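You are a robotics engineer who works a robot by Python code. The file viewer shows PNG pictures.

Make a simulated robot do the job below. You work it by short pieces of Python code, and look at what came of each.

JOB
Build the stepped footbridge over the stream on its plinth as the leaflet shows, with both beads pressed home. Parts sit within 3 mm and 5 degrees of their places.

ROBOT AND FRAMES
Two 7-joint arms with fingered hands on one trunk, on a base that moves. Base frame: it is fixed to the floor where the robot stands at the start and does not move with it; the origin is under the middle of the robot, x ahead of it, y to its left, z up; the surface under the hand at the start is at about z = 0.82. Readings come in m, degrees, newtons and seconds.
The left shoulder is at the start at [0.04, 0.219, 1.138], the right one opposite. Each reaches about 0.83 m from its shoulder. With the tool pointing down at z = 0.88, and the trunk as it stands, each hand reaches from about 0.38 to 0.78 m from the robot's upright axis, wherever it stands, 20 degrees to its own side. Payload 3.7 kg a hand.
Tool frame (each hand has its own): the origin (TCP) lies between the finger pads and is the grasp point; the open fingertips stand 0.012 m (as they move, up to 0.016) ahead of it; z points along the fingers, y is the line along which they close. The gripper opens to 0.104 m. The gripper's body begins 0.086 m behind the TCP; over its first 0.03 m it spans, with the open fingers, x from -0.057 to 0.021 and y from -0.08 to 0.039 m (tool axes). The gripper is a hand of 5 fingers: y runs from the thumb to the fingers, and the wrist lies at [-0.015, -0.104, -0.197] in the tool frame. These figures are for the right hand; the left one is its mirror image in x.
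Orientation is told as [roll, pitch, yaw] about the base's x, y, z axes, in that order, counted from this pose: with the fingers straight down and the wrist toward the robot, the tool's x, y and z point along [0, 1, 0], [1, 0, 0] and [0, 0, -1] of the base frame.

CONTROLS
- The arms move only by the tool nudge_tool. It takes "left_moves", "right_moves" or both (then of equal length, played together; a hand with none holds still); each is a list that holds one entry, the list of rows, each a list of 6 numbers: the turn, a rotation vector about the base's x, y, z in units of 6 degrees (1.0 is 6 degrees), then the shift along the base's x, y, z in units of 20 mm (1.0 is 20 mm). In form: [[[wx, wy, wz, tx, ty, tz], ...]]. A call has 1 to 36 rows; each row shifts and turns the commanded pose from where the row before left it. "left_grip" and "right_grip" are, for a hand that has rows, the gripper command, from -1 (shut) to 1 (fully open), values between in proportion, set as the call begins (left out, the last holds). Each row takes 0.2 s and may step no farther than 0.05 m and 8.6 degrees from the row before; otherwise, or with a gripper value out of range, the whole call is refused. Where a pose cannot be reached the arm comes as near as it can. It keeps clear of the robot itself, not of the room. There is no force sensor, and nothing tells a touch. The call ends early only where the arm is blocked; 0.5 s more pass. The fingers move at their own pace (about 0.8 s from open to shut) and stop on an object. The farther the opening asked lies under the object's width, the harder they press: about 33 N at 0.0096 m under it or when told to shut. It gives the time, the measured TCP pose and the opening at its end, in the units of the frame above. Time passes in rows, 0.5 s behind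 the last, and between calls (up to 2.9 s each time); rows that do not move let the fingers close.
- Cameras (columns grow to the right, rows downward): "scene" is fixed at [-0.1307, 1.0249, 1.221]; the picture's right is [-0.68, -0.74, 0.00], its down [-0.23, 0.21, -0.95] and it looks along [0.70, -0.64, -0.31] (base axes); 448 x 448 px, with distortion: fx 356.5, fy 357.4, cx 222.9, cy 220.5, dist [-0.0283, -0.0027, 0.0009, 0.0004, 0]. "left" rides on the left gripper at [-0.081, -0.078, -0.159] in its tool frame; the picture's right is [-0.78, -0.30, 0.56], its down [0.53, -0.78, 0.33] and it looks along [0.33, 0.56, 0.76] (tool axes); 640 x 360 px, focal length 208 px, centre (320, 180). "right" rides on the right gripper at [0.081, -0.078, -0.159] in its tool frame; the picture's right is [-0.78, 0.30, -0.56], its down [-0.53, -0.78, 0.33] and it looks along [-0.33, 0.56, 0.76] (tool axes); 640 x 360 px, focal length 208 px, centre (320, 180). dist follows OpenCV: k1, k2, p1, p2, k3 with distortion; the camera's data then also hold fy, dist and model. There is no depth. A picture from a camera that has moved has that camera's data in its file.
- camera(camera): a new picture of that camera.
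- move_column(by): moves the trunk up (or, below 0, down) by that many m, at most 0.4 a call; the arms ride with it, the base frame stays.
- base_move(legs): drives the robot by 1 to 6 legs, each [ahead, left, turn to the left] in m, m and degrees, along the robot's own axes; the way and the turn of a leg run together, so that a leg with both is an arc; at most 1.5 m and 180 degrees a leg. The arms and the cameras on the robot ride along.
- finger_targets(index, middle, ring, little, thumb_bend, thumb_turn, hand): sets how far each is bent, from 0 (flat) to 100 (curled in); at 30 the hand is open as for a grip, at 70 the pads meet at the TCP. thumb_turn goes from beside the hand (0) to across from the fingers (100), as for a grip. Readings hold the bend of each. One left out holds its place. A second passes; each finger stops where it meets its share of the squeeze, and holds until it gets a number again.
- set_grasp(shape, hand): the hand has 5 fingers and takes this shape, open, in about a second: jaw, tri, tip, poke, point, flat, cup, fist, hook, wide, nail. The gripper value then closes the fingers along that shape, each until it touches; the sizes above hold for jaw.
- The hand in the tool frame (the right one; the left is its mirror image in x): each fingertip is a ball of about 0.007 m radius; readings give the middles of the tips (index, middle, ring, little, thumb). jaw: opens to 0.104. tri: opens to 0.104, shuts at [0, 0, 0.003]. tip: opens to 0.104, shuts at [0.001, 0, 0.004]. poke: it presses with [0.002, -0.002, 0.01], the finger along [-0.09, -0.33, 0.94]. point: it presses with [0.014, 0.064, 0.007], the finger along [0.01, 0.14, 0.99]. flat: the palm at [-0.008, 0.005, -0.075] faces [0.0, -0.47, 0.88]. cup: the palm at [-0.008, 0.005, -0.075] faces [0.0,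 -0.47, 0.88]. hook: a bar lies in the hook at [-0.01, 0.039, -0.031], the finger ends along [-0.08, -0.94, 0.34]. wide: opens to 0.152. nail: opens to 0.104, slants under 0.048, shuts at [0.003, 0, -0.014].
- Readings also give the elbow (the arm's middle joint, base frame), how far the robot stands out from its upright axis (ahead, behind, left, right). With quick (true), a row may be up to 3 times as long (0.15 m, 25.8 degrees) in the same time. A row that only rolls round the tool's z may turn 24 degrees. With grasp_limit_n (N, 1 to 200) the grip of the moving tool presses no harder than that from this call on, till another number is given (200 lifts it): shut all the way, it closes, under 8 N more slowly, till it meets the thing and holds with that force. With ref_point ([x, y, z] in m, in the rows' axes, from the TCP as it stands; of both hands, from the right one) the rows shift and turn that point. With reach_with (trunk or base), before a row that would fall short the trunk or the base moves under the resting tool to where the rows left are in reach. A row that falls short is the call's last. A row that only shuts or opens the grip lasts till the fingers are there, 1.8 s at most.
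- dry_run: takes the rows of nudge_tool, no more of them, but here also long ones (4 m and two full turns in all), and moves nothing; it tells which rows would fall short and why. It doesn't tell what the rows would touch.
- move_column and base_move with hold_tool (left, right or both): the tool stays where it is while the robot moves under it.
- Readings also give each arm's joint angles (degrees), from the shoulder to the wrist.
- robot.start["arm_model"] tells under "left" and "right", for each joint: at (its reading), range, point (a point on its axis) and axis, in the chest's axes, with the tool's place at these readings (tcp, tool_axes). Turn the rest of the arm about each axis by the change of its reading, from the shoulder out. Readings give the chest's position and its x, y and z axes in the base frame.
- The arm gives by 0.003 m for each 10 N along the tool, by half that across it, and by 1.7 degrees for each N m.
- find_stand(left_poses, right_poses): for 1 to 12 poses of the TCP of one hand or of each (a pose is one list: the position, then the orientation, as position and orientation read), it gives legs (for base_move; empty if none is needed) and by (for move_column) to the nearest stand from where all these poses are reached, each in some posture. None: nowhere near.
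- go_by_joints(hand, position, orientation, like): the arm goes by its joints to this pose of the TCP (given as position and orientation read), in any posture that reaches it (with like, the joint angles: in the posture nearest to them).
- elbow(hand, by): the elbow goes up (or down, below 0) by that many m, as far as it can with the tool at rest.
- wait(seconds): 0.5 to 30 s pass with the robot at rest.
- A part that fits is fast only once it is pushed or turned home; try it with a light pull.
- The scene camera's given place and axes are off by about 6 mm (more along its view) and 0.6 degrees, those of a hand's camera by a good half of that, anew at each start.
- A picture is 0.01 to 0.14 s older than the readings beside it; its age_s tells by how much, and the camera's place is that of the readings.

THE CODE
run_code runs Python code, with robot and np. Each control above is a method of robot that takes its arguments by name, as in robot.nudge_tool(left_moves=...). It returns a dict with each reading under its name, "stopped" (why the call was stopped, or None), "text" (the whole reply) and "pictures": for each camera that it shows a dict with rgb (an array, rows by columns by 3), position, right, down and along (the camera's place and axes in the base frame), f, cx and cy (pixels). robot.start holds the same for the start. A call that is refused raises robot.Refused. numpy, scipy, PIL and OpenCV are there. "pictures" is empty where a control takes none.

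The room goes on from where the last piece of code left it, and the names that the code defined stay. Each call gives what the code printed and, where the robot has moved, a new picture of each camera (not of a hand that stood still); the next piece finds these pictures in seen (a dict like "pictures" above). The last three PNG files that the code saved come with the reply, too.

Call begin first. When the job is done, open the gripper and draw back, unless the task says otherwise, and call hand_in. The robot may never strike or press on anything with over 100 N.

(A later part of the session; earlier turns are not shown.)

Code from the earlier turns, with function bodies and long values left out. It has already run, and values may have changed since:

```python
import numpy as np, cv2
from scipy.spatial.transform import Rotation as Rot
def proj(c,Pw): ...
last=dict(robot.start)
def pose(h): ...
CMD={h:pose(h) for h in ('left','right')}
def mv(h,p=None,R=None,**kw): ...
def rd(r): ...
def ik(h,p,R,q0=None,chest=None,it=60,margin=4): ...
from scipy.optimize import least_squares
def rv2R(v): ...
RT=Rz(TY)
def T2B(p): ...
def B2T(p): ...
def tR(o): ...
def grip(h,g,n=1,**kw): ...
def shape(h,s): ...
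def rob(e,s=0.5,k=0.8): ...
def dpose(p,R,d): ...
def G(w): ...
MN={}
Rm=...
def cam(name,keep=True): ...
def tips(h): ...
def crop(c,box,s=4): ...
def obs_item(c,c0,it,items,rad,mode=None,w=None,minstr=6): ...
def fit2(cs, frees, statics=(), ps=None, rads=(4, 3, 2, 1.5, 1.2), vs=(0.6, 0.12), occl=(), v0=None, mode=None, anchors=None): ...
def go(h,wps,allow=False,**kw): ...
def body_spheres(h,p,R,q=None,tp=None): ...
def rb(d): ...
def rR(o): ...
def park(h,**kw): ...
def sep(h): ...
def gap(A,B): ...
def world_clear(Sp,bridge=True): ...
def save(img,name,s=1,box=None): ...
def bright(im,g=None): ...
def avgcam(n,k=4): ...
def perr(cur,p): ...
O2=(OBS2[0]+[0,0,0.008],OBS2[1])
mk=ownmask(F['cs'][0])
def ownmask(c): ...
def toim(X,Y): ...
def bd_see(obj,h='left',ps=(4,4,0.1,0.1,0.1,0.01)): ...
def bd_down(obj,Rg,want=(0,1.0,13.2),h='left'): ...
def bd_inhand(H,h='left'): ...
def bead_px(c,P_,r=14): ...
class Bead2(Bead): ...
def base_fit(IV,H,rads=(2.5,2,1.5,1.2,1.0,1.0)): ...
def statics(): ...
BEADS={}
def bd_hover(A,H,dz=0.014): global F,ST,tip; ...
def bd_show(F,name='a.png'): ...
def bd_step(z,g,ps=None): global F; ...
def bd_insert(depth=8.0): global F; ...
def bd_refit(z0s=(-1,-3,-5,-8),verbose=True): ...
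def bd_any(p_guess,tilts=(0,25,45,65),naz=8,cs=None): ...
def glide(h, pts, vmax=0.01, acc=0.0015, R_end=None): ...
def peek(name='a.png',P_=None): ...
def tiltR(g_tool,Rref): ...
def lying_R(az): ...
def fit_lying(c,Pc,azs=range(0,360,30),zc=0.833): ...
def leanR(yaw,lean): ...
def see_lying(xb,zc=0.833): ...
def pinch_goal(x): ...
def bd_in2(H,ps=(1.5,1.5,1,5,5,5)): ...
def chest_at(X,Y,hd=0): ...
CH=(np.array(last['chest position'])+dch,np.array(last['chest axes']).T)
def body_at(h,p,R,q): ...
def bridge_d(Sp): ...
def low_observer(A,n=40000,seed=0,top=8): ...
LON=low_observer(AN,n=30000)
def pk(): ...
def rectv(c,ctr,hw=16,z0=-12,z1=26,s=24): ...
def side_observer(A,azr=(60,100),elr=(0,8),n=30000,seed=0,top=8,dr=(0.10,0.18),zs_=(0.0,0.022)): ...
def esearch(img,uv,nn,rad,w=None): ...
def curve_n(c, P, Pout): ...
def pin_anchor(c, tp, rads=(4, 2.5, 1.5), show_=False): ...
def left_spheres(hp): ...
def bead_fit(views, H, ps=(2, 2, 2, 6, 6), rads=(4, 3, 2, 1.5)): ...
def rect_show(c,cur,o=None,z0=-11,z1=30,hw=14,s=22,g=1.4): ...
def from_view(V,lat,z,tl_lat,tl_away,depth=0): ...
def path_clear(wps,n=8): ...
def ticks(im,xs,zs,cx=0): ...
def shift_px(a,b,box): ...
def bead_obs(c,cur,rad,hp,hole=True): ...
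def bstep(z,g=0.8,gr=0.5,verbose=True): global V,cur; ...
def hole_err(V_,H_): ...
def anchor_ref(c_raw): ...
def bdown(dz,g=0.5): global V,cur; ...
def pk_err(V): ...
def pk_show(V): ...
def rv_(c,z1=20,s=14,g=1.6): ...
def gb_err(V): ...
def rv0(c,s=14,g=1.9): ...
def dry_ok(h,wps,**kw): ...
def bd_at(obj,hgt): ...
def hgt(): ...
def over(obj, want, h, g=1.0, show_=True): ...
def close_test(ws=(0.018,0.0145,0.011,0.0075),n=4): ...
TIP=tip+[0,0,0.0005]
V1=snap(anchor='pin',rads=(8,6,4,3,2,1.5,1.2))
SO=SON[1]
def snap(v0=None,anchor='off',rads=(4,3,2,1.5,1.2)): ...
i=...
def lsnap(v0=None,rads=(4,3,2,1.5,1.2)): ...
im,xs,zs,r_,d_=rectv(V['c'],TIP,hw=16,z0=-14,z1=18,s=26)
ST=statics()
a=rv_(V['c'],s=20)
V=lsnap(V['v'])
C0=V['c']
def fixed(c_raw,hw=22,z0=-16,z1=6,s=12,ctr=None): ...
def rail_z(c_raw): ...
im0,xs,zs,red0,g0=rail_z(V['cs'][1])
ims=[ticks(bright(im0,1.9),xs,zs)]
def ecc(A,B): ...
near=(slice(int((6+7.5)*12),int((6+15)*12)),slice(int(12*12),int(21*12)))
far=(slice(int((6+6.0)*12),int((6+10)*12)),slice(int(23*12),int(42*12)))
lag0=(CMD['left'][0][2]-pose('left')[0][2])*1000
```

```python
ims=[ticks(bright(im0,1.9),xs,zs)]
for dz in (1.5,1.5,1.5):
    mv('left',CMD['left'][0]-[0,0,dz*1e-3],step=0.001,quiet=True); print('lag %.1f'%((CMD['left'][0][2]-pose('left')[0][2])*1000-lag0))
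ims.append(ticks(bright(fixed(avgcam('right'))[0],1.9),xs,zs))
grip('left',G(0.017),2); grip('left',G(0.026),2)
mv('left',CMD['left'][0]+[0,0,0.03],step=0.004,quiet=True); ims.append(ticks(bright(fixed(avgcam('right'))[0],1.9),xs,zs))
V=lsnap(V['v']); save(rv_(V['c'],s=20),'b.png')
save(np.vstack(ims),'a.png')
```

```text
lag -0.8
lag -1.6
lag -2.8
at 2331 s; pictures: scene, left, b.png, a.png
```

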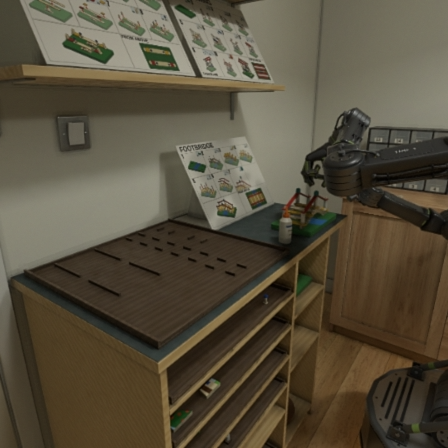

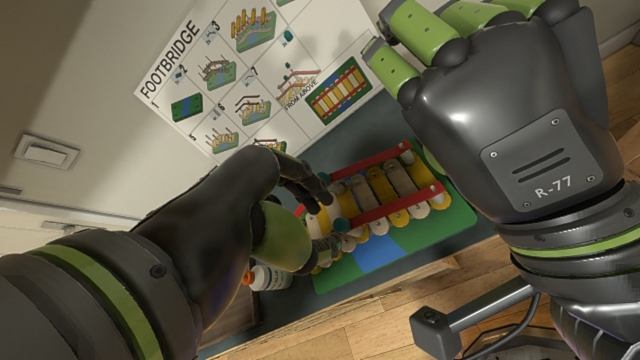

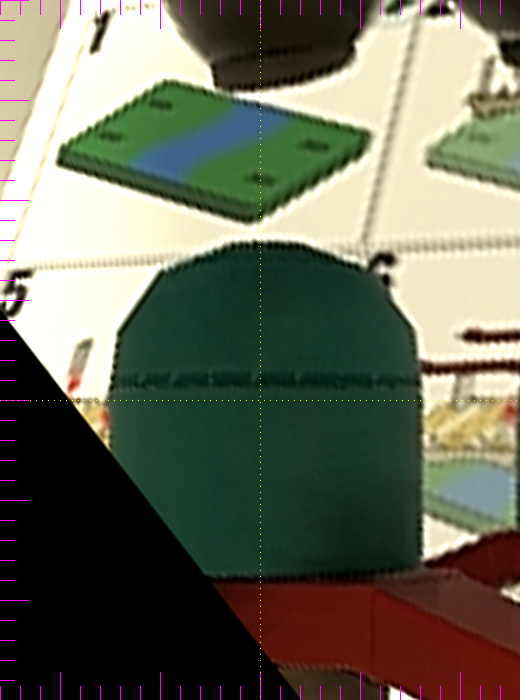

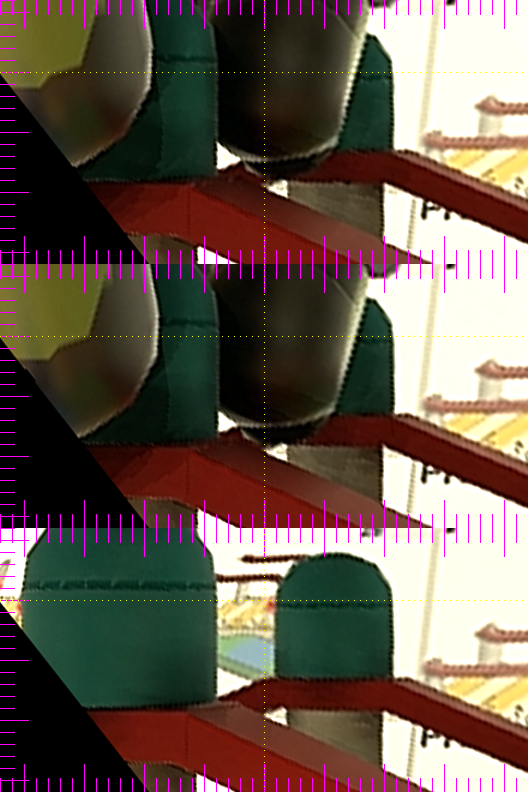

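```python
mv('left',CMD['left'][0]+[0,0,0.06],step=0.01,quiet=True); park('left',step=0.025)
SV=[avgcam('left'),avgcam('right')]
# the right camera: tilt down to see the near arch from the front
t_,Rm=MN['right']; best=None; rng=np.random.default_rng(1); ctr=T2B([0.51,-0.088,0.875]); corners=T2B(np.array([[0.50,y,z] for y in (-0.20,0.03) for z in (0.83,0.945)])); mk=cv2.dilate(ownmask(cam('right',False)),np.ones((9,9),np.uint8)); cand=[]
for i in range(20000):
    cp=T2B([rng.uniform(0.30,0.40),rng.uniform(-0.16,-0.06),rng.uniform(0.90,0.96)]); o=[rng.uniform(-40,40),rng.uniform(-80,-20),rng.uniform(-40,40)]; R=tR(o); p=cp-R@t_; v=(corners-cp)@(R@Rm)
    if v[:,2].min()<0.03: continue
    uv=np.array([320,180])+208*v[:,:2]/v[:,2:]
    if uv[:,0].min()<5 or uv[:,0].max()>635 or uv[:,1].min()<5 or uv[:,1].max()>355: continue
    hull=np.zeros((360,640),np.uint8); cv2.fillConvexPoly(hull,cv2.convexHull(uv.astype(np.int32)),1); vis=(hull>0)&(mk==0)
    Sp=body_spheres('right',p,R)
    if min(world_clear(Sp,bridge=False).values())<0.04 or bridge_d(Sp)<0.04: continue
    cand.append((-vis.sum()*(vis.sum()/hull.sum())**3,p,o,cp))
cand.sort(key=lambda a:a[0]); print(len(cand)); FV=[]
for sc,p,o,cp in cand[:40]:
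    q,e=ik('right',p,tR(o),chest=CH,margin=8)
    if e<1e-3: FV.append((p,tR(o))); print(round(sc),np.round(B2T(p),3),np.round(o),np.round(B2T(cp),3),np.round(q))
    if len(FV)>4: break
```

```text
left t=2335.7 [0.4962 0.1784 1.0608] [-0.1  0.  11.2] err mm [-1.9  1.9  0.8] deg [-0.1 -0.  -0.1] w 0.0263
Traceback (most recent call last):
  File "code405", line 4, in <module>
    t_,Rm=MN['right']; best=None; rng=np.random.default_rng(1); ctr=T2B([0.51,-0.088,0.875]); corners=T2B(np.array([[0.50,y,z] for y in (-0.20,0.03) for z in (0.83,0.945)])); mk=cv2.dilate(ownmask(cam('right',False)),np.ones((9,9),np.uint8)); cand=[]
                                                                                                      ~~~^^^^^^^^^^^^^^^^^^^^^^^^^^^^^^^^^^^^^^^^^^^^^^^^^^^^^^^^^^^^^^^^^^^^
  File "code17", line 5, in T2B
    def T2B(p): return RT@np.asarray(p,float)
                       ~~^~~~~~~~~~~~~~~~~~~~
ValueError: matmul: Input operand 1 has a mismatch in its core dimension 0, with gufunc signature (n?,k),(k,m?)->(n?,m?) (size 4 is different from 3)
at 2336 s; pictures: scene, left
```

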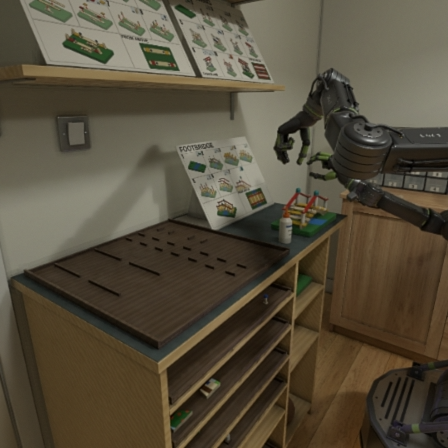

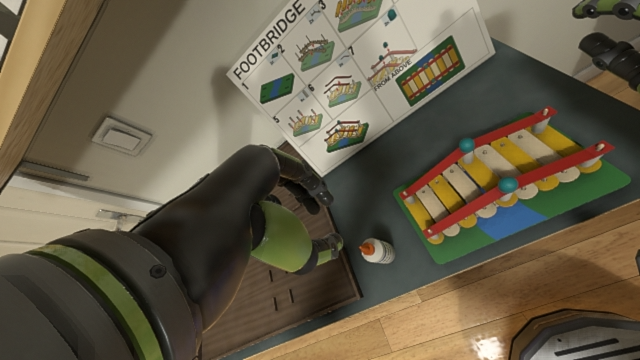

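```python
t_,Rm=MN['right']; rng=np.random.default_rng(1); corners=np.array([T2B([0.50,y,z]) for y in (-0.20,0.03) for z in (0.83,0.945)]); mk=cv2.dilate(ownmask(cam('right',False)),np.ones((9,9),np.uint8)); cand=[]
for i in range(20000):
    cp=T2B([rng.uniform(0.30,0.40),rng.uniform(-0.16,-0.06),rng.uniform(0.89,0.96)]); o=[rng.uniform(-40,40),rng.uniform(-80,-20),rng.uniform(-40,40)]; R=tR(o); p=cp-R@t_; v=(corners-cp)@(R@Rm)
    if v[:,2].min()<0.03: continue
    uv=np.array([320,180])+208*v[:,:2]/v[:,2:]
    if uv[:,0].min()<5 or uv[:,0].max()>635 or uv[:,1].min()<5 or uv[:,1].max()>355: continue
    hull=np.zeros((360,640),np.uint8); cv2.fillConvexPoly(hull,cv2.convexHull(uv.astype(np.int32)),1); vis=(hull>0)&(mk==0)
    Sp=body_spheres('right',p,R)
    if min(world_clear(Sp,bridge=False).values())<0.04 or bridge_d(Sp)<0.04: continue
    cand.append((-vis.sum()*(vis.sum()/hull.sum())**3,p,o,cp))
cand.sort(key=lambda a:a[0]); print(len(cand)); FV=[]
for sc,p,o,cp in cand[:60]:
    q,e=ik('right',p,tR(o),chest=CH,margin=8)
    if e<1e-3: FV.append((p,tR(o))); print(round(sc),np.round(B2T(p),3),np.round(o),np.round(B2T(cp),3),np.round(q),path_clear([(SO[0]+RT@[-0.03,-0.03,0.0],SO[1]),(p,tR(o))]))
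    if len(FV)>4: break
print(last['right_joint angles'])
```

```text
0
[10.8, 2.0, -25.5, 104.3, 82.5, 25.8, -92.6]
at 2336 s; pictures: none, as the robot has not moved
```

```python
cand=[]; why=np.zeros(4,int)
for i in range(30000):
    cp=T2B([rng.uniform(0.28,0.40),rng.uniform(-0.20,-0.06),rng.uniform(0.89,1.0)]); o=[rng.uniform(-40,50),rng.uniform(-75,0),rng.uniform(-50,50)]; R=tR(o); p=cp-R@t_; v=(corners-cp)@(R@Rm)
    if v[:,2].min()<0.03: why[0]+=1; continue
    uv=np.array([320,180])+208*v[:,:2]/v[:,2:]
    if uv[:,0].min()<-20 or uv[:,0].max()>660 or uv[:,1].min()<-20 or uv[:,1].max()>380: why[1]+=1; continue
    hull=np.zeros((360,640),np.uint8); cv2.fillConvexPoly(hull,cv2.convexHull(uv.astype(np.int32)),1); vis=(hull>0)&(mk==0)
    Sp=body_spheres('right',p,R)
    if min(world_clear(Sp,bridge=False).values())<0.035 or bridge_d(Sp)<0.04: why[2]+=1; continue
    cand.append((-vis.sum()*(vis.sum()/hull.sum())**3*(1.25-5*(cp[2]-0.89)),p,o,cp))
cand.sort(key=lambda a:a[0]); print(len(cand),why); FV=[]
for sc,p,o,cp in cand[:80]:
    q,e=ik('right',p,tR(o),chest=CH,margin=8)
    if e<1e-3: FV.append((p,tR(o))); print(round(sc),np.round(B2T(p),3),np.round(o),np.round(B2T(cp),3),np.round(q),path_clear([(SO[0]+RT@[-0.03,-0.03,0.0],SO[1]),(p,tR(o))]))
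    if len(FV)>4: break
```

```text
23 [10876 14497  4604     0]
-28636 [ 0.488 -0.175  0.979] [-36. -48.  44.] [ 0.296 -0.141  0.976] [  18.   22.  -42.  131.  155.   53. -158.] [ 0.042  0.083  0.2   -0.   ]
-27858 [ 0.497 -0.204  1.004] [-32. -54.  48.] [ 0.303 -0.19   0.994] [  29.   42.  -49.  132.  156.   45. -132.] [ 0.053  0.083  0.214 -0.   ]
-27060 [ 0.512 -0.206  0.977] [-19. -52.  37.] [ 0.318 -0.189  0.992] [  41.   46.  -62.  128.  156.   49. -115.] [ 0.049  0.083  0.226 -0.   ]
-26824 [ 0.433 -0.2    0.928] [  1. -44. -10.] [ 0.282 -0.094  0.99 ] [ -11.  -12.  -34.  132.  124.   53. -151.] [ 0.032  0.083  0.226 -0.   ]
-25599 [ 0.513 -0.199  0.978] [-10. -57.  34.] [ 0.318 -0.2    0.991] [  28.   42.  -48.  125.  156.   36. -117.] [ 0.046  0.083  0.226 -0.   ]
at 2336 s; pictures: none, as the robot has not moved
```

```python
views=[avgcam('left'),avgcam('right')]
wps=[(SO[0]+RT@[0,-0.025,0.025],SO[1]),(LON[6][0]+RT@[0,-0.04,0.04],LON[6][1]),(O2[0]+[0,0,0.03],O2[1]),O2]
pc=path_clear(wps); print(pc)
if pc[:3].min()>0.025 and dry_ok('right',wps,step=0.02,ang=6):
    go('right',wps,step=0.02,ang=6); views.append(avgcam('right'))
    wps=[(O2[0]+[0,0,0.04],O2[1]),(T2B([0.62,-0.33,1.02]),tR([5,-20,45])),(rb([0.50,-0.22,1.08]),rR([0,0,20]))]
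    if dry_ok('right',wps,step=0.025): go('right',wps,step=0.025); views.append(avgcam('right'))
print(len(views),[type(m).__name__ for m,_,_ in ST])
save(bright(cv2.resize(views[1]['rgb'][100:360,0:300],None,fx=4,fy=4,interpolation=cv2.INTER_CUBIC),1.6),'a.png')
save(bright(cv2.resize(views[-1]['rgb'][10:210,30:260],None,fx=5,fy=5,interpolation=cv2.INTER_CUBIC),1.3),'b.png')
```

```text
[ 0.054  0.083  0.222 -0.   ]
19 every row is in reach
right fingertips at the last pose, as now bent (base frame): [[0.676, -0.019, 0.967], [0.693, -0.025, 0.966], [0.689, -0.085, 0.995], [0.698, -0.094, 0.999], [0.672, -0.052, 0.942]]
right t=2339.8 [ 0.6778 -0.0387  0.9576] [  4.3 -37.9  67.3] err mm [ 1.   1.  -0.4] deg [-0.   0.3 -0.1] w 0.026
15 every row is in reach
right fingertips at the last pose, as now bent (base frame): [[0.574, -0.221, 1.075], [0.584, -0.236, 1.075], [0.569, -0.264, 1.134], [0.574, -0.274, 1.141], [0.544, -0.25, 1.076]]
right t=2343.8 [ 0.56   -0.2403  1.0816] [ 0.   0.  31.1] err mm [-0.8 -1.   1.6] deg [ 0.   0.  -0.2] w 0.026
4 ['Model', 'Model', 'Model', 'Model', 'Model', 'Model', 'Model', 'Model', 'Model', 'Model', 'Model', 'Model', 'Model', 'Model', 'Model', 'Model', 'Model', 'Model', 'Model', 'Model', 'Bead2', 'Bead2']
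at 2344 s; pictures: scene, right, a.png, b.png
```

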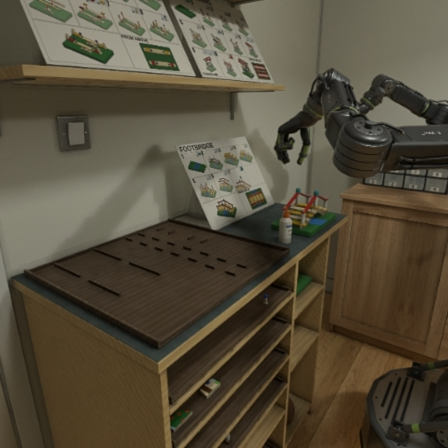

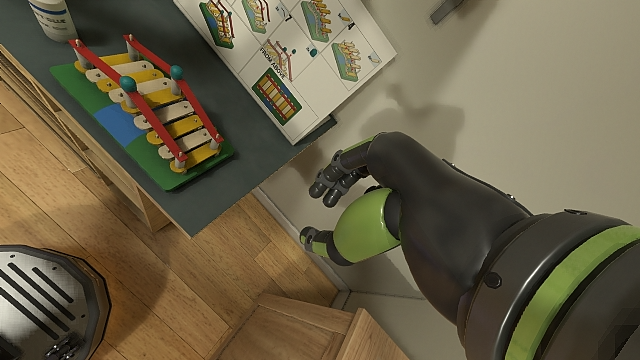

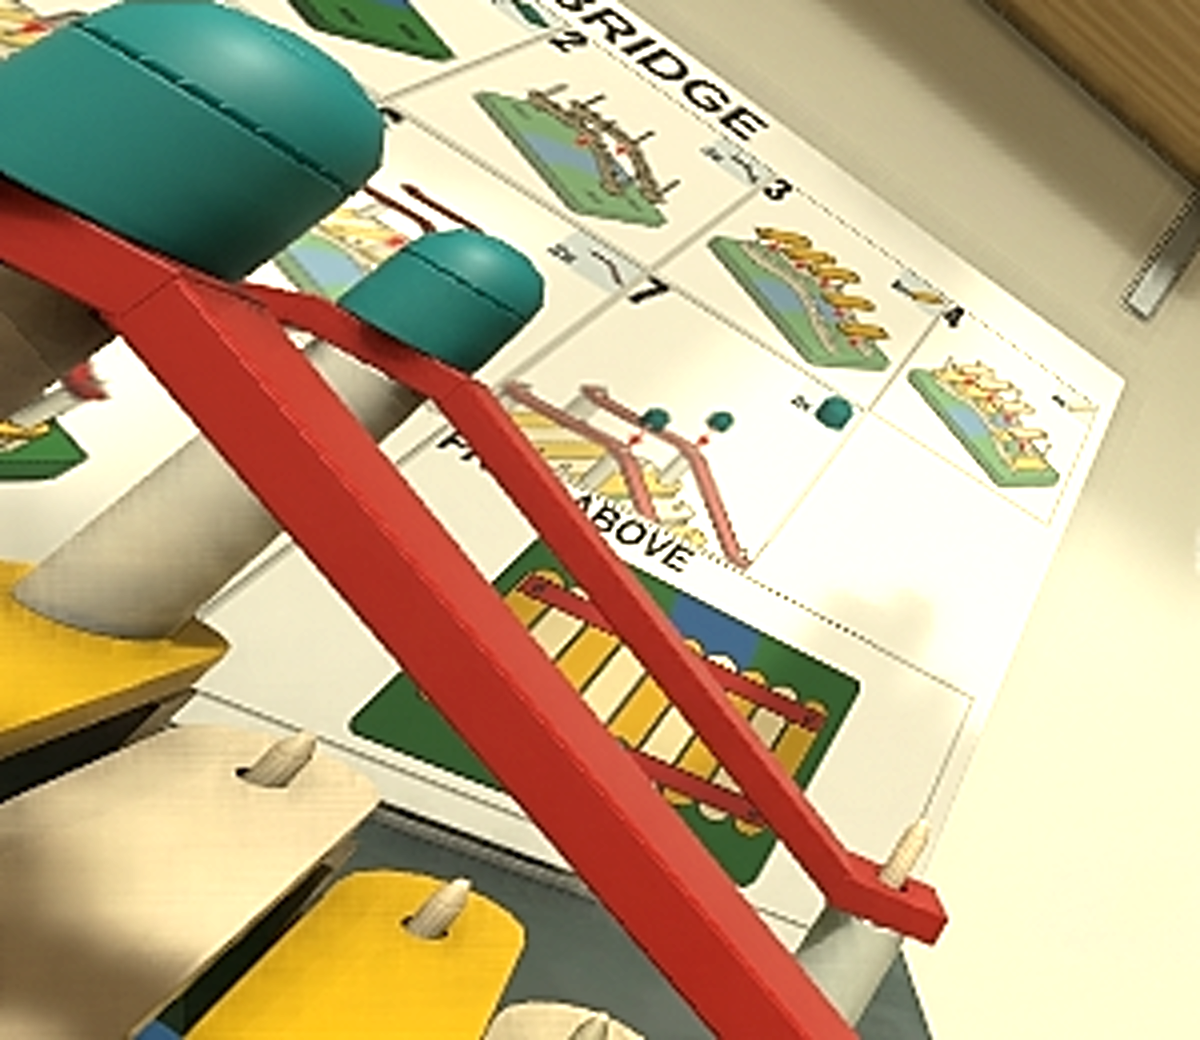

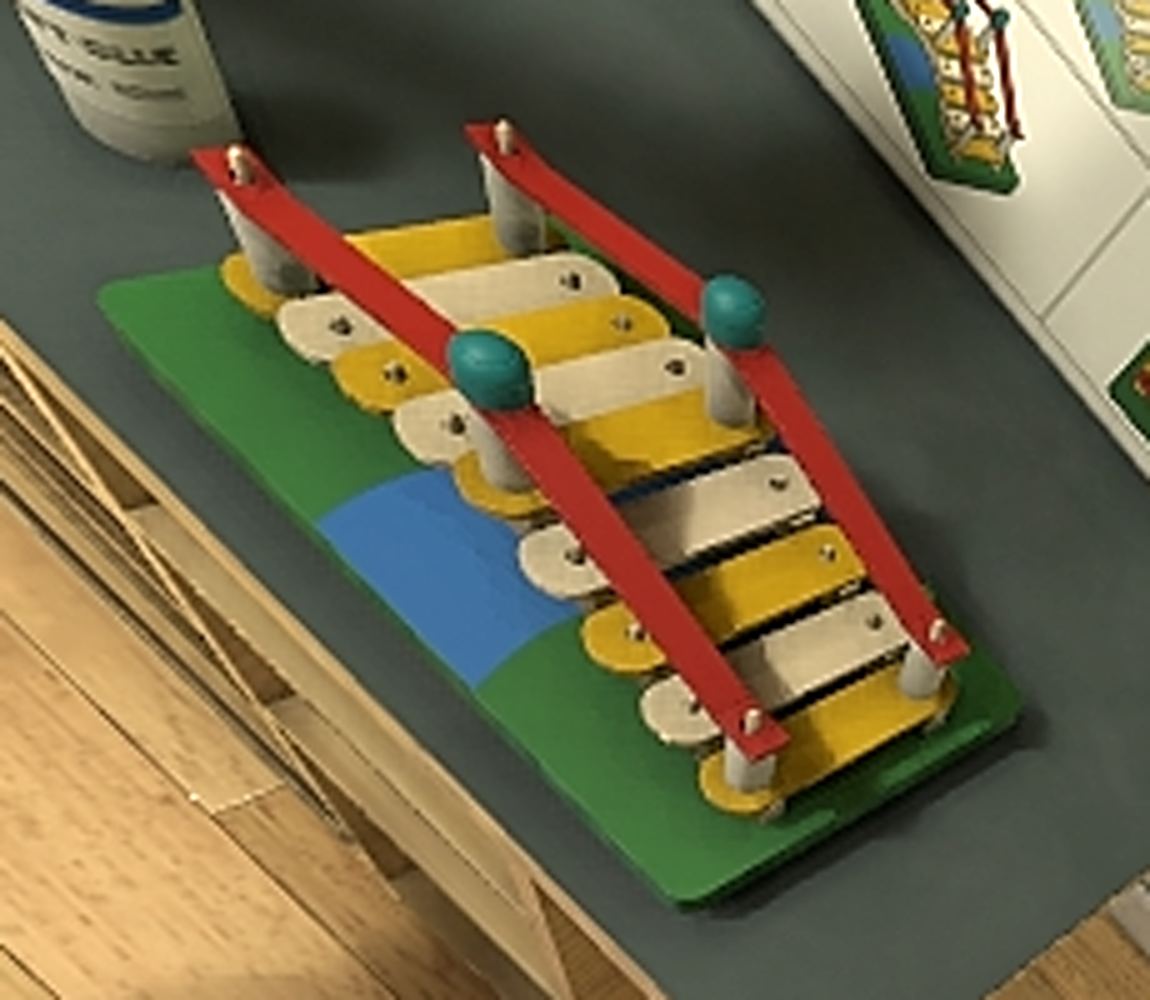

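```python
Fa=fit2(views,[],ST,ps=np.zeros((0,6)),vs=(4,0.6),rads=(6,4,3,2,1.5,1.2)); print(np.round(Fa['v'],1))
for k,(m,p,R) in enumerate(ST):
    d=np.zeros(6); others=[it for j,it in enumerate(ST) if j!=k]
    for rad in (3,2,1.5):
        it=(m,*dpose(p,R,d)); O=[obs_item(cm,c0,it,[it]+others,rad) for cm,c0 in zip(Fa['cams'],views)]
        def rs(d):
            pp,RR=dpose(p,R,d); return np.concatenate([rob(((proj(cm,o['P']@RR.T+pp)-o['uv'])*o['nn']).sum(1)) for cm,o in zip(Fa['cams'],O) if len(o['P'])]+[d/[3,3,3,5,5,5]])
        d=least_squares(rs,d).x
    pp,RR=dpose(p,R,d); print(k,np.round(B2T(p)*1000),'shift',np.round(RT.T@(pp-p)*1000,1),'tilt %.1f'%np.degrees(np.arccos(np.clip(RR[:,2]@R[:,2],-1,1))),'turn %.1f'%d[5],[len(o['P']) for o in O])
```

```text
[[ 0.9 -0.6  1.4 -0.  -0.1 -0. ]
 [-1.2  1.7  0.8 -0.  -0.2 -0.1]
 [ 0.3  3.1  0.4  0.  -0.3  0.1]
 [ 2.2  0.2  0.4 -0.2 -0.2 -0. ]]
0 [538. -88. 842.] shift [ 0.2 -0.2 -0.4] tilt 0.4 turn -0.1 [69, 0, 21, 51]
1 [570. -88. 842.] shift [-0.5 -0.5  1.2] tilt 0.9 turn 0.0 [28, 13, 19, 24]
2 [506. -88. 842.] shift [-1.6 -1.8  1.3] tilt 2.2 turn 0.1 [19, 0, 6, 21]
3 [ 539. -184.  858.] shift [-0.4  0.  -0.3] tilt 0.9 turn 0.3 [27, 0, 50, 81]
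4 [538.   8. 857.] shift [ 0.1 -1.5  1.5] tilt 0.8 turn -1.3 [65, 0, 19, 29]
5 [ 538. -136.  874.] shift [-0.2  0.3 -0.3] tilt 0.8 turn -0.3 [44, 31, 66, 72]
6 [538. -40. 874.] shift [-0.4  1.4 -1.3] tilt 1.3 turn 1.7 [73, 0, 22, 41]
7 [538. -88. 889.] shift [ 0.   0.1 -0.3] tilt 0.3 turn 0.4 [61, 24, 62, 57]
8 [538. -64. 881.] shift [-0.1  0.   0.1] tilt 1.2 turn 0.6 [85, 0, 26, 45]
9 [ 538. -112.  881.] shift [-0.   0.2 -0.1] tilt 0.2 turn 0.5 [45, 48, 72, 88]
10 [ 538. -160.  865.] shift [-0.2  0.1 -0. ] tilt 0.2 turn -0.1 [44, 2, 63, 81]
11 [538. -16. 865.] shift [-0.2 -0.1  0.1] tilt 0.1 turn 0.5 [58, 0, 23, 50]
12 [570.   8. 857.] shift [ 0.7  1.3 -0. ] tilt 3.0 turn 0.4 [13, 0, 22, 24]
13 [506.   8. 858.] shift [-0.1 -0.9  0.5] tilt 3.7 turn 0.1 [7, 0, 0, 25]
14 [570. -88. 889.] shift [ 0.5 -0.  -0.1] tilt 0.7 turn 3.0 [20, 33, 21, 23]
15 [506. -88. 889.] shift [-0.2 -0.   0. ] tilt 1.0 turn 0.5 [14, 5, 3, 17]
16 [ 570. -184.  857.] shift [0.  0.2 0.4] tilt 0.5 turn -0.2 [22, 7, 31, 28]
17 [ 507. -184.  857.] shift [-0.1 -0.4  0.3] tilt 0.5 turn -2.8 [22, 0, 16, 29]
18 [570. -87. 924.] shift [ 0.5 -0.9 -0.4] tilt 0.2 turn -0.1 [117, 60, 104, 114]
19 [506. -88. 924.] shift [-0.1 -0.1  0. ] tilt 0.4 turn -0.0 [116, 35, 50, 114]
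20 [570. -88. 928.] shift [ 0.4 -0.2 -0.3] tilt 3.8 turn 0.1 [48, 45, 44, 44]
21 [507. -88. 928.] shift [ 0.  -0.2 -0.2] tilt 1.1 turn -0.5 [47, 30, 47, 47]
at 2344 s; pictures: none, as the robot has not moved
```

```python
tL,RmL=MN['left']; mkL=cv2.dilate(ownmask(cam('left',False)),np.ones((9,9),np.uint8))
def left_views(box,pts,orng,n=20000,top=3):
    rng=np.random.default_rng(2); cand=[]
    for i in range(n):
        cp=T2B([rng.uniform(*b) for b in box]); o=[rng.uniform(*b) for b in orng]; R=tR(o); p=cp-R@tL; v=(pts-cp)@(R@RmL)
        if v[:,2].min()<0.03: continue
        uv=np.array([320,180])+208*v[:,:2]/v[:,2:]
        if uv[:,0].min()<0 or uv[:,0].max()>640 or uv[:,1].min()<0 or uv[:,1].max()>360: continue
        hull=np.zeros((360,640),np.uint8); cv2.fillConvexPoly(hull,cv2.convexHull(uv.astype(np.int32)),1); vis=(hull>0)&(mkL==0)
        Sp=body_spheres('left',p,R)
        if min(world_clear(Sp,bridge=False).values())<0.045 or bridge_d(Sp)<0.05: continue
        cand.append((-vis.sum()*(vis.sum()/hull.sum())**3*(1.5-4*(cp[2]-0.9)),p,o,cp))
    cand.sort(key=lambda a:a[0]); out=[]; print(len(cand))
    for sc,p,o,cp in cand[:150]:
        q,e=ik('left',p,tR(o),chest=CH,margin=12)
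        if e<1e-3:
            wc=world_clear(body_spheres('left',p,tR(o),q),bridge=False); k=min(wc,key=wc.get)
            if wc[k]>0.045: out.append((p,tR(o))); print(round(sc),np.round(B2T(p),3),np.round(o),np.round(B2T(cp),3),np.round(q),k,round(wc[k],3))
        if len(out)>=top: break
    return out
pts=np.array([T2B([x,y,z]) for x in (0.495,0.58) for y in (-0.09,0.025) for z in (0.835,0.91)])
LV=left_views([(0.33,0.44),(0.03,0.14),(0.93,1.08)],pts,[(-35,35),(-70,-10),(-70,10)])
pts=np.array([T2B([0.50,y,z]) for y in (-0.195,0.02) for z in (0.83,0.90)])
LV2=left_views([(0.27,0.38),(-0.10,0.05),(0.90,1.0)],pts,[(-35,35),(-75,-20),(-70,10)])
print(last['left_joint angles'])
```

```text
193
-30996 [0.556 0.053 1.006] [ 33. -50. -63.] [0.364 0.089 1.003] [ 38.  63. -47. 113.  -1.  -5.  49.] bottle 0.046
-30341 [0.573 0.051 1.003] [ 31. -42. -59.] [0.38  0.077 1.02 ] [ 55.  63. -62. 113.  21. -14.  32.] bottle 0.049
-28432 [0.559 0.074 1.017] [ 28. -54. -63.] [0.37  0.123 1.014] [ 42.  66. -50. 108.  17.   6.  38.] bottle 0.056
15
-1 [ 0.382 -0.06   0.865] [ -5. -23. -69.] [0.271 0.043 0.988] [ 52.  58. -72. 120.  90. -29. -24.] table 0.06
0 [ 0.335 -0.094  0.858] [-30. -27. -65.] [0.279 0.046 0.982] [ 36.  51. -60. 112. 116. -40. -39.] table 0.078
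[85.6, 47.0, -61.6, 107.9, 63.2, -94.0, 52.9]
at 2344 s; pictures: none, as the robot has not moved
```

```python
P1=(LV[1][0]+[0,0,0.015],LV[1][1]); home=CMD['left']
p0_,R0_=home; rv=Rot.from_matrix(P1[1]@R0_.T).as_rotvec(); q=np.array(last['left_joint angles']); mn=[]; SpR=body_at('right',*CMD['right'],np.array(last['right_joint angles']))
for t in np.linspace(0,1,9):
    p=p0_+(P1[0]-p0_)*t; R=rv2R(rv*t)@R0_; q,e=ik('left',p,R,q0=q,chest=CH); Sp=body_at('left',p,R,q); mn.append((min(world_clear(Sp,bridge=False).values()),bridge_d(Sp),gap(Sp,SpR)))
print(np.round(np.min(mn,0),3))
if np.min(mn)>0.04 and dry_ok('left',[P1,home],step=0.02,ang=5):
    go('left',[P1],step=0.02,ang=5); views.append(avgcam('left')); c=views[-1]; uv=proj(c,np.array([T2B([x,y,z]) for x in (0.47,0.60) for y in (-0.21,0.04) for z in (0.825,0.945)])); b0=np.maximum(uv.min(0)-5,0).astype(int); b1=np.minimum(uv.max(0)+5,[640,360]).astype(int)
    save(bright(crop(c,(b0[0],b0[1],b1[0],b1[1]),4),1.5),'a.png')
```

```text
[0.063 0.098 0.249]
28 every row is in reach
left fingertips at the last pose, as now bent (base frame): [[0.518, 0.173, 1.057], [0.515, 0.19, 1.057], [0.485, 0.2, 1.117], [0.482, 0.211, 1.123], [0.477, 0.173, 1.058]]
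left t=2347.0 [0.5511 0.1651 1.0189] [ 31.1 -42.3 -47.5] err mm [0.4 0.4 0.6] deg [-0.   0.   0.1] w 0.0263
at 2347 s; pictures: scene, left, a.png
```

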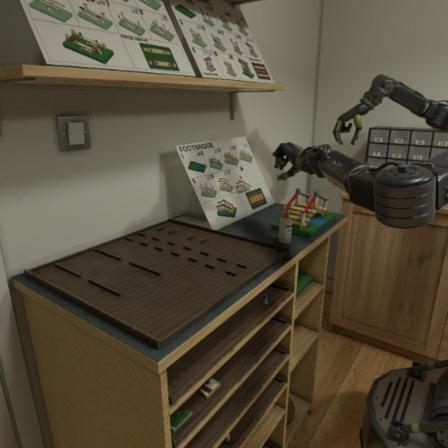

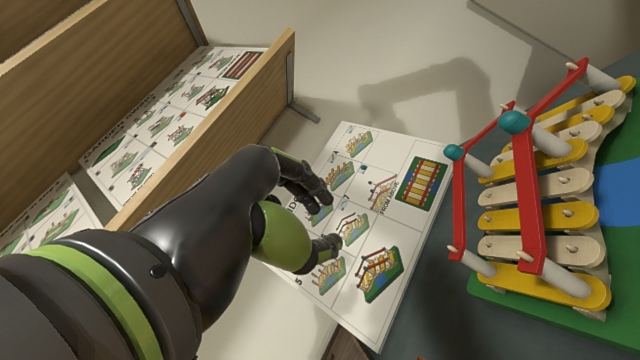

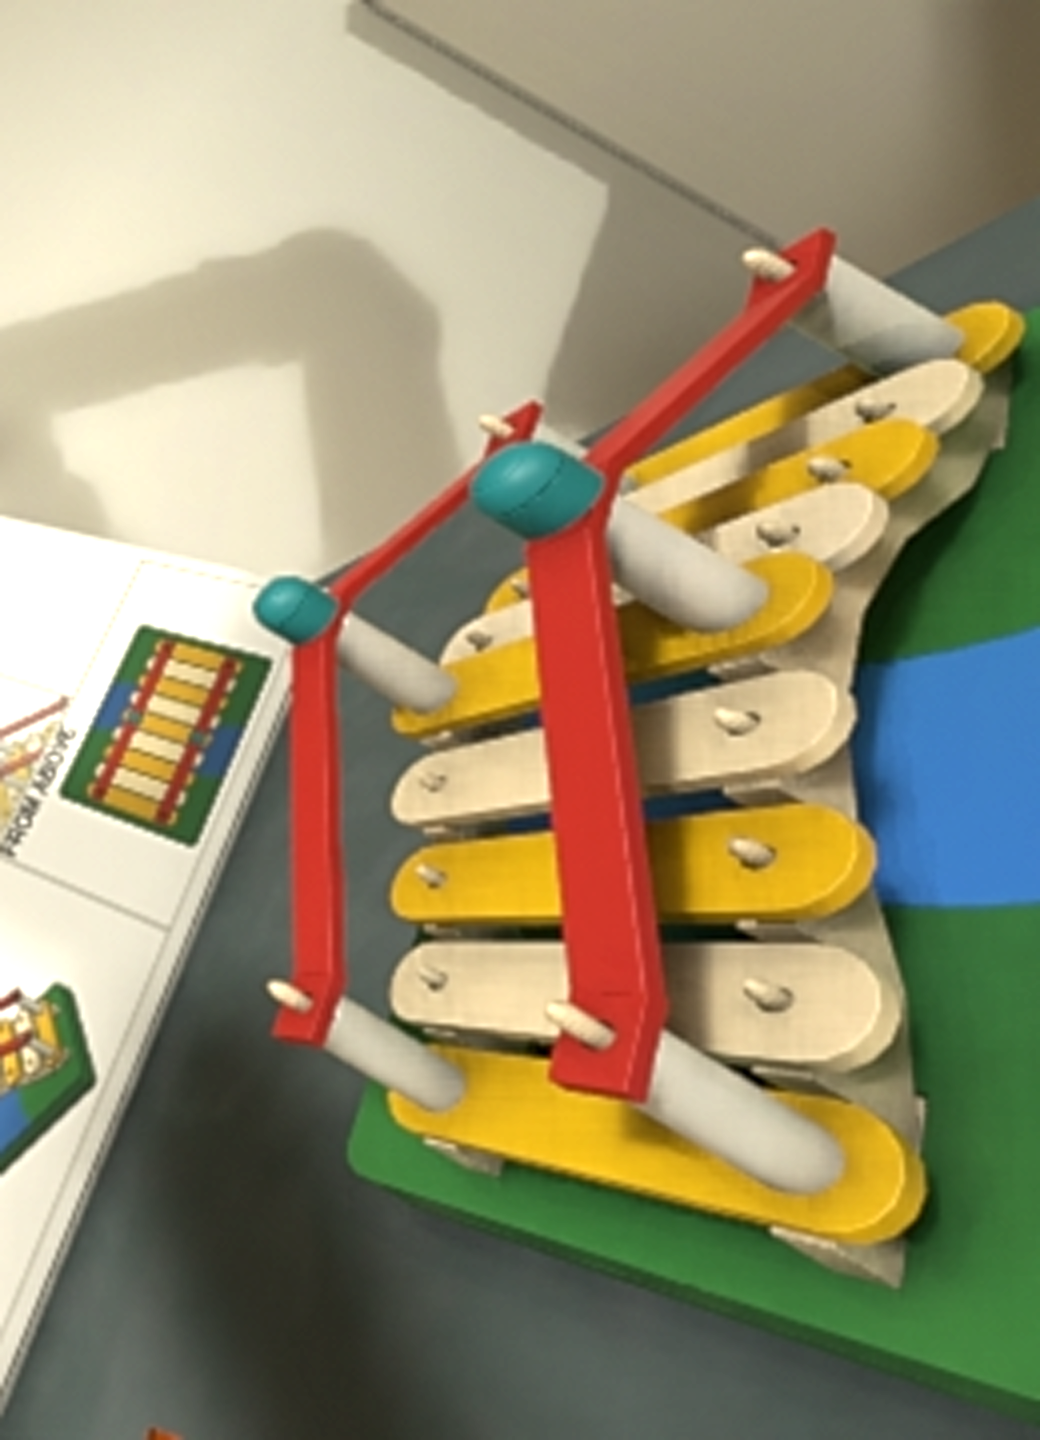

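```python
Fa=fit2(views,[],ST,ps=np.zeros((0,6)),vs=(4,0.6),rads=(6,4,3,2,1.5,1.2))
for k,(m,p,R) in enumerate(ST):
    d=np.zeros(6); others=[it for j,it in enumerate(ST) if j!=k]
    for rad in (2,1.5,1.2):
        it=(m,*dpose(p,R,d)); O=[obs_item(cm,c0,it,[it]+others,rad) for cm,c0 in zip(Fa['cams'],views)]
        def rs(d):
            pp,RR=dpose(p,R,d); return np.concatenate([rob(((proj(cm,o['P']@RR.T+pp)-o['uv'])*o['nn']).sum(1)) for cm,o in zip(Fa['cams'],O) if len(o['P'])]+[d/[3,3,3,5,5,5]])
        d=least_squares(rs,d).x
    pp,RR=dpose(p,R,d); print(k,np.round(B2T(p)*1000),'shift',np.round(RT.T@(pp-p)*1000,1),'tilt %.1f'%np.degrees(np.arccos(np.clip(RR[:,2]@R[:,2],-1,1))),'turn %.1f'%d[5],sum(len(o['P']) for o in O))
wps=[(rb([0.50,0.20,1.08]),rR([0,0,0]))]
if dry_ok('left',wps,step=0.02,ang=5): go('left',wps,step=0.02,ang=5)
grip('left',0.2,3,grasp_limit_n=200); grip('right',0.2,3); rd(robot.wait(seconds=2))
c=avgcam('scene'); save(cv2.resize(c['rgb'],None,fx=2.4,fy=2.4,interpolation=cv2.INTER_CUBIC),'a.png')
print(np.round(B2T(pose('left')[0]),3),np.round(B2T(pose('right')[0]),3),last['left_gripper_width'],last['right_gripper_width'])
```

```text
0 [538. -88. 842.] shift [ 0.2 -0.3 -0.1] tilt 0.3 turn -0.1 178
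1 [570. -88. 842.] shift [-0.1 -0.2  0.9] tilt 0.4 turn -0.0 109
2 [506. -88. 842.] shift [-0.2 -0.1  0. ] tilt 0.2 turn -0.0 102
3 [ 539. -184.  858.] shift [-0.3  0.  -0.3] tilt 1.1 turn 0.3 183
4 [538.   8. 857.] shift [0.5 0.2 0.2] tilt 0.6 turn -0.3 151
5 [ 538. -136.  874.] shift [-0.1  0.3 -0.3] tilt 0.8 turn -0.3 254
6 [538. -40. 874.] shift [-0.3  0.2 -0.3] tilt 0.3 turn -0.0 191
7 [538. -88. 889.] shift [ 0.1  0.  -0.2] tilt 0.1 turn 0.4 261
8 [538. -64. 881.] shift [-0.1  0.   0.1] tilt 0.7 turn 0.4 237
9 [ 538. -112.  881.] shift [ 0.1  0.1 -0.1] tilt 0.4 turn 0.5 272
10 [ 538. -160.  865.] shift [-0.1  0.   0.1] tilt 0.3 turn -0.1 220
11 [538. -16. 865.] shift [ 0.1  0.  -0. ] tilt 0.4 turn 0.3 207
12 [570.   8. 857.] shift [ 0.  -0.4  0.5] tilt 0.6 turn -0.0 93
13 [506.   8. 858.] shift [ 0.1 -0.4  0.3] tilt 1.4 turn -0.1 55
14 [570. -88. 889.] shift [ 0.5 -0.   0. ] tilt 0.7 turn 3.8 119
15 [506. -88. 889.] shift [ 0.  -0.1  0.1] tilt 0.5 turn 0.2 63
16 [ 570. -184.  857.] shift [0.  0.2 0.4] tilt 0.4 turn -0.2 94
17 [ 507. -184.  857.] shift [-0.2 -0.5  0.2] tilt 0.1 turn -3.1 90
18 [570. -87. 924.] shift [ 0.5 -0.9 -0.4] tilt 0.2 turn -0.1 497
19 [506. -88. 924.] shift [-0.1 -0.3 -0. ] tilt 0.4 turn 0.0 426
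20 [570. -88. 928.] shift [ 0.1  0.3 -0.2] tilt 4.0 turn 4.2 218
21 [507. -88. 928.] shift [ 0.2 -0.1 -0.1] tilt 1.8 turn -0.9 210
14 every row is in reach
left fingertips at the last pose, as now bent (base frame): [[0.499, 0.17, 1.077], [0.495, 0.187, 1.077], [0.466, 0.198, 1.137], [0.463, 0.208, 1.143], [0.457, 0.17, 1.078]]
left t=2350.8 [0.4792 0.1733 1.0809] [-0.2 -0.2 11.2] err mm [0.7 0.7 0.9] deg [-0.2 -0.2 -0.1] w 0.0263
[0.504 0.073 1.081] [ 0.501 -0.346  1.08 ] 0.061 0.0625
at 2356 s; pictures: scene, right, left, a.png
```

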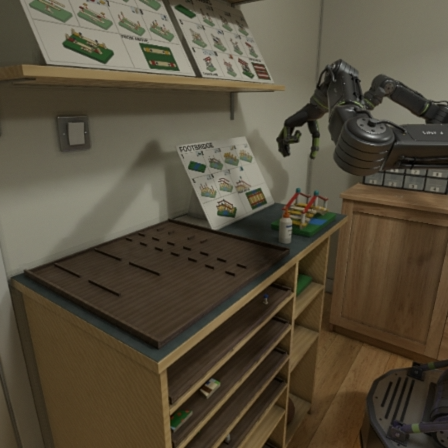

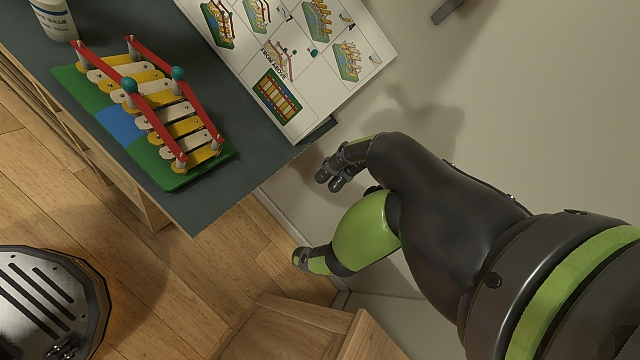

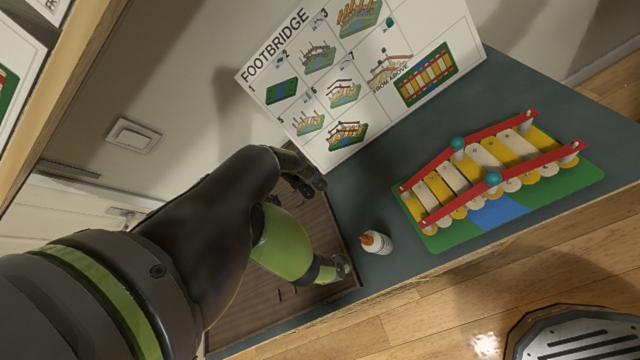

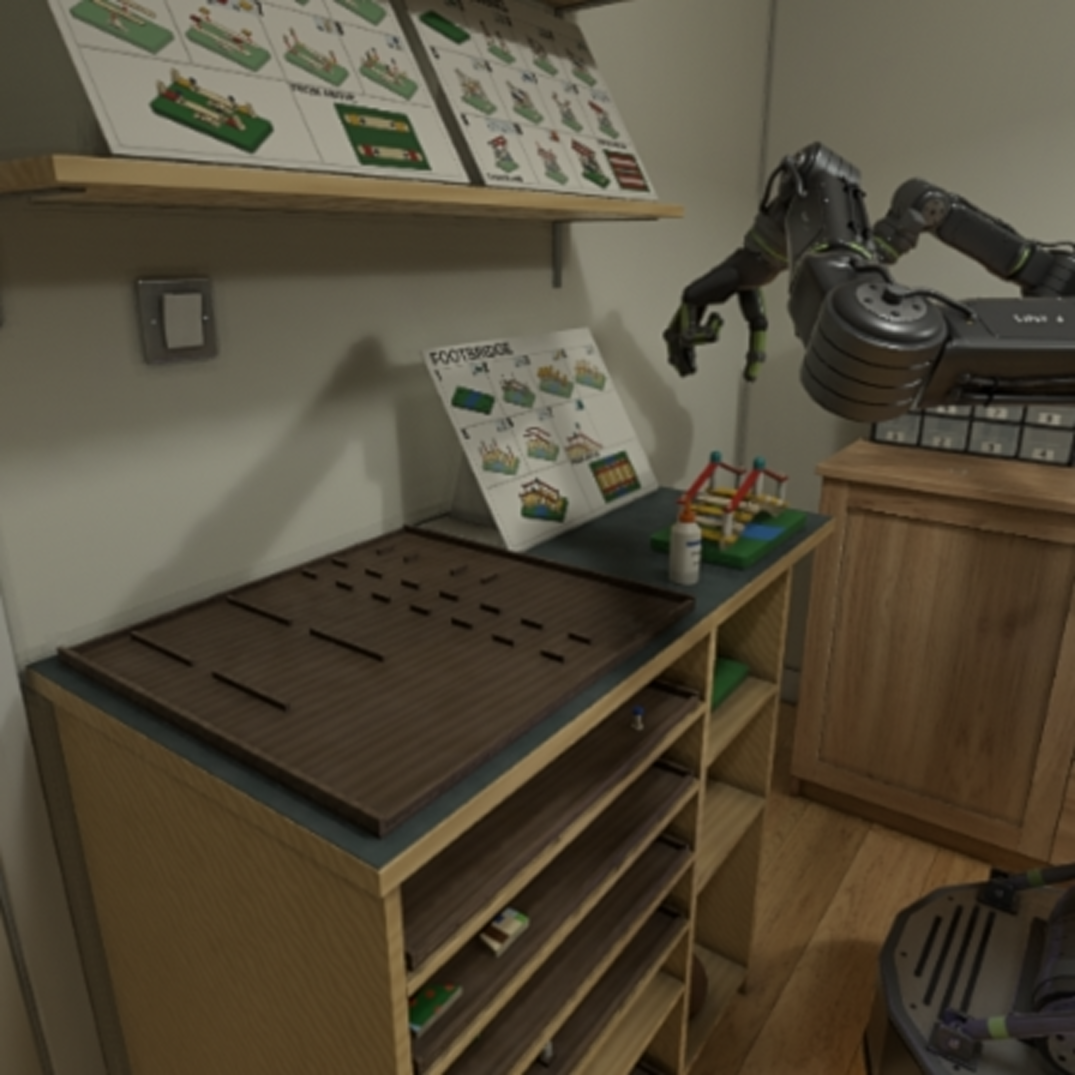

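```python
for name,cams_ in (('F',[V1['F']['cams'][1],Fa['cams'][1],Fa['cams'][2],Fa['cams'][3]]),('N',[Fa['cams'][1],Fa['cams'][2],Fa['cams'][3]])):
    _,p,R=BEADS[name]; x=np.zeros(5); PP=lambda x:(p+x[:3]*1e-3,rv2R(RT@np.radians(np.r_[x[3:],0]))@R)
    cams_=[c for c in cams_ if 10<proj(c,p)[0]<630]
    for rad in (2,1.5,1.2):
        O=[bead_obs(c,PP(x),rad,None) for c in cams_]; nv=len(cams_)
        def rs(y):
            pp,RR=PP(y[:5]); return np.concatenate([rob(((proj(c,o[0]@RR.T+pp)+y[5+2*i:7+2*i]-o[1])*o[2]).sum(1)) for i,(c,o) in enumerate(zip(cams_,O))]+[y[:5]/[1,1,1,8,8],y[5:]/0.4])
        s_=least_squares(rs,np.r_[x,np.zeros(2*nv)]); x=s_.x[:5]
    print(name,perr(PP(x),p),np.round(np.sqrt(np.diag(np.linalg.inv(s_.jac.T@s_.jac)))[3:5],1),[len(o[0]) for o in O])
ims=[]
for c in (V1['F']['cams'][1],Fa['cams'][1],Fa['cams'][2]):
    im,xs,zs,_,_=rectv(c,BEADS['F'][1],hw=13,z0=-8,z1=20,s=18); ims.append(ticks(bright(im,1.6),xs,zs))
save(np.hstack(ims),'a.png')
```

```text
F (array([-0.09,  0.03, -0.39]), array([0.9, 0.3])) [0.8 1. ] [43, 46, 43, 36]
N (array([ 0.26, -0.29, -0.02]), array([-0.8, -1. ])) [1. 1.] [29, 46, 41]
at 2356 s; pictures: a.png
```

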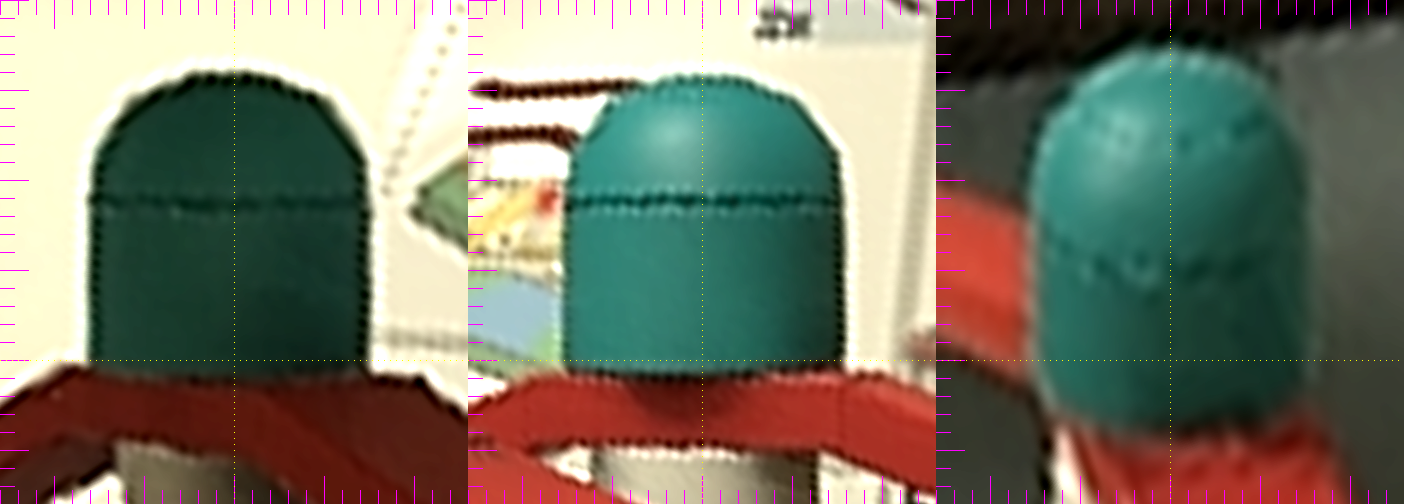

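Request:
hand_in()

```text
Handed in.
```

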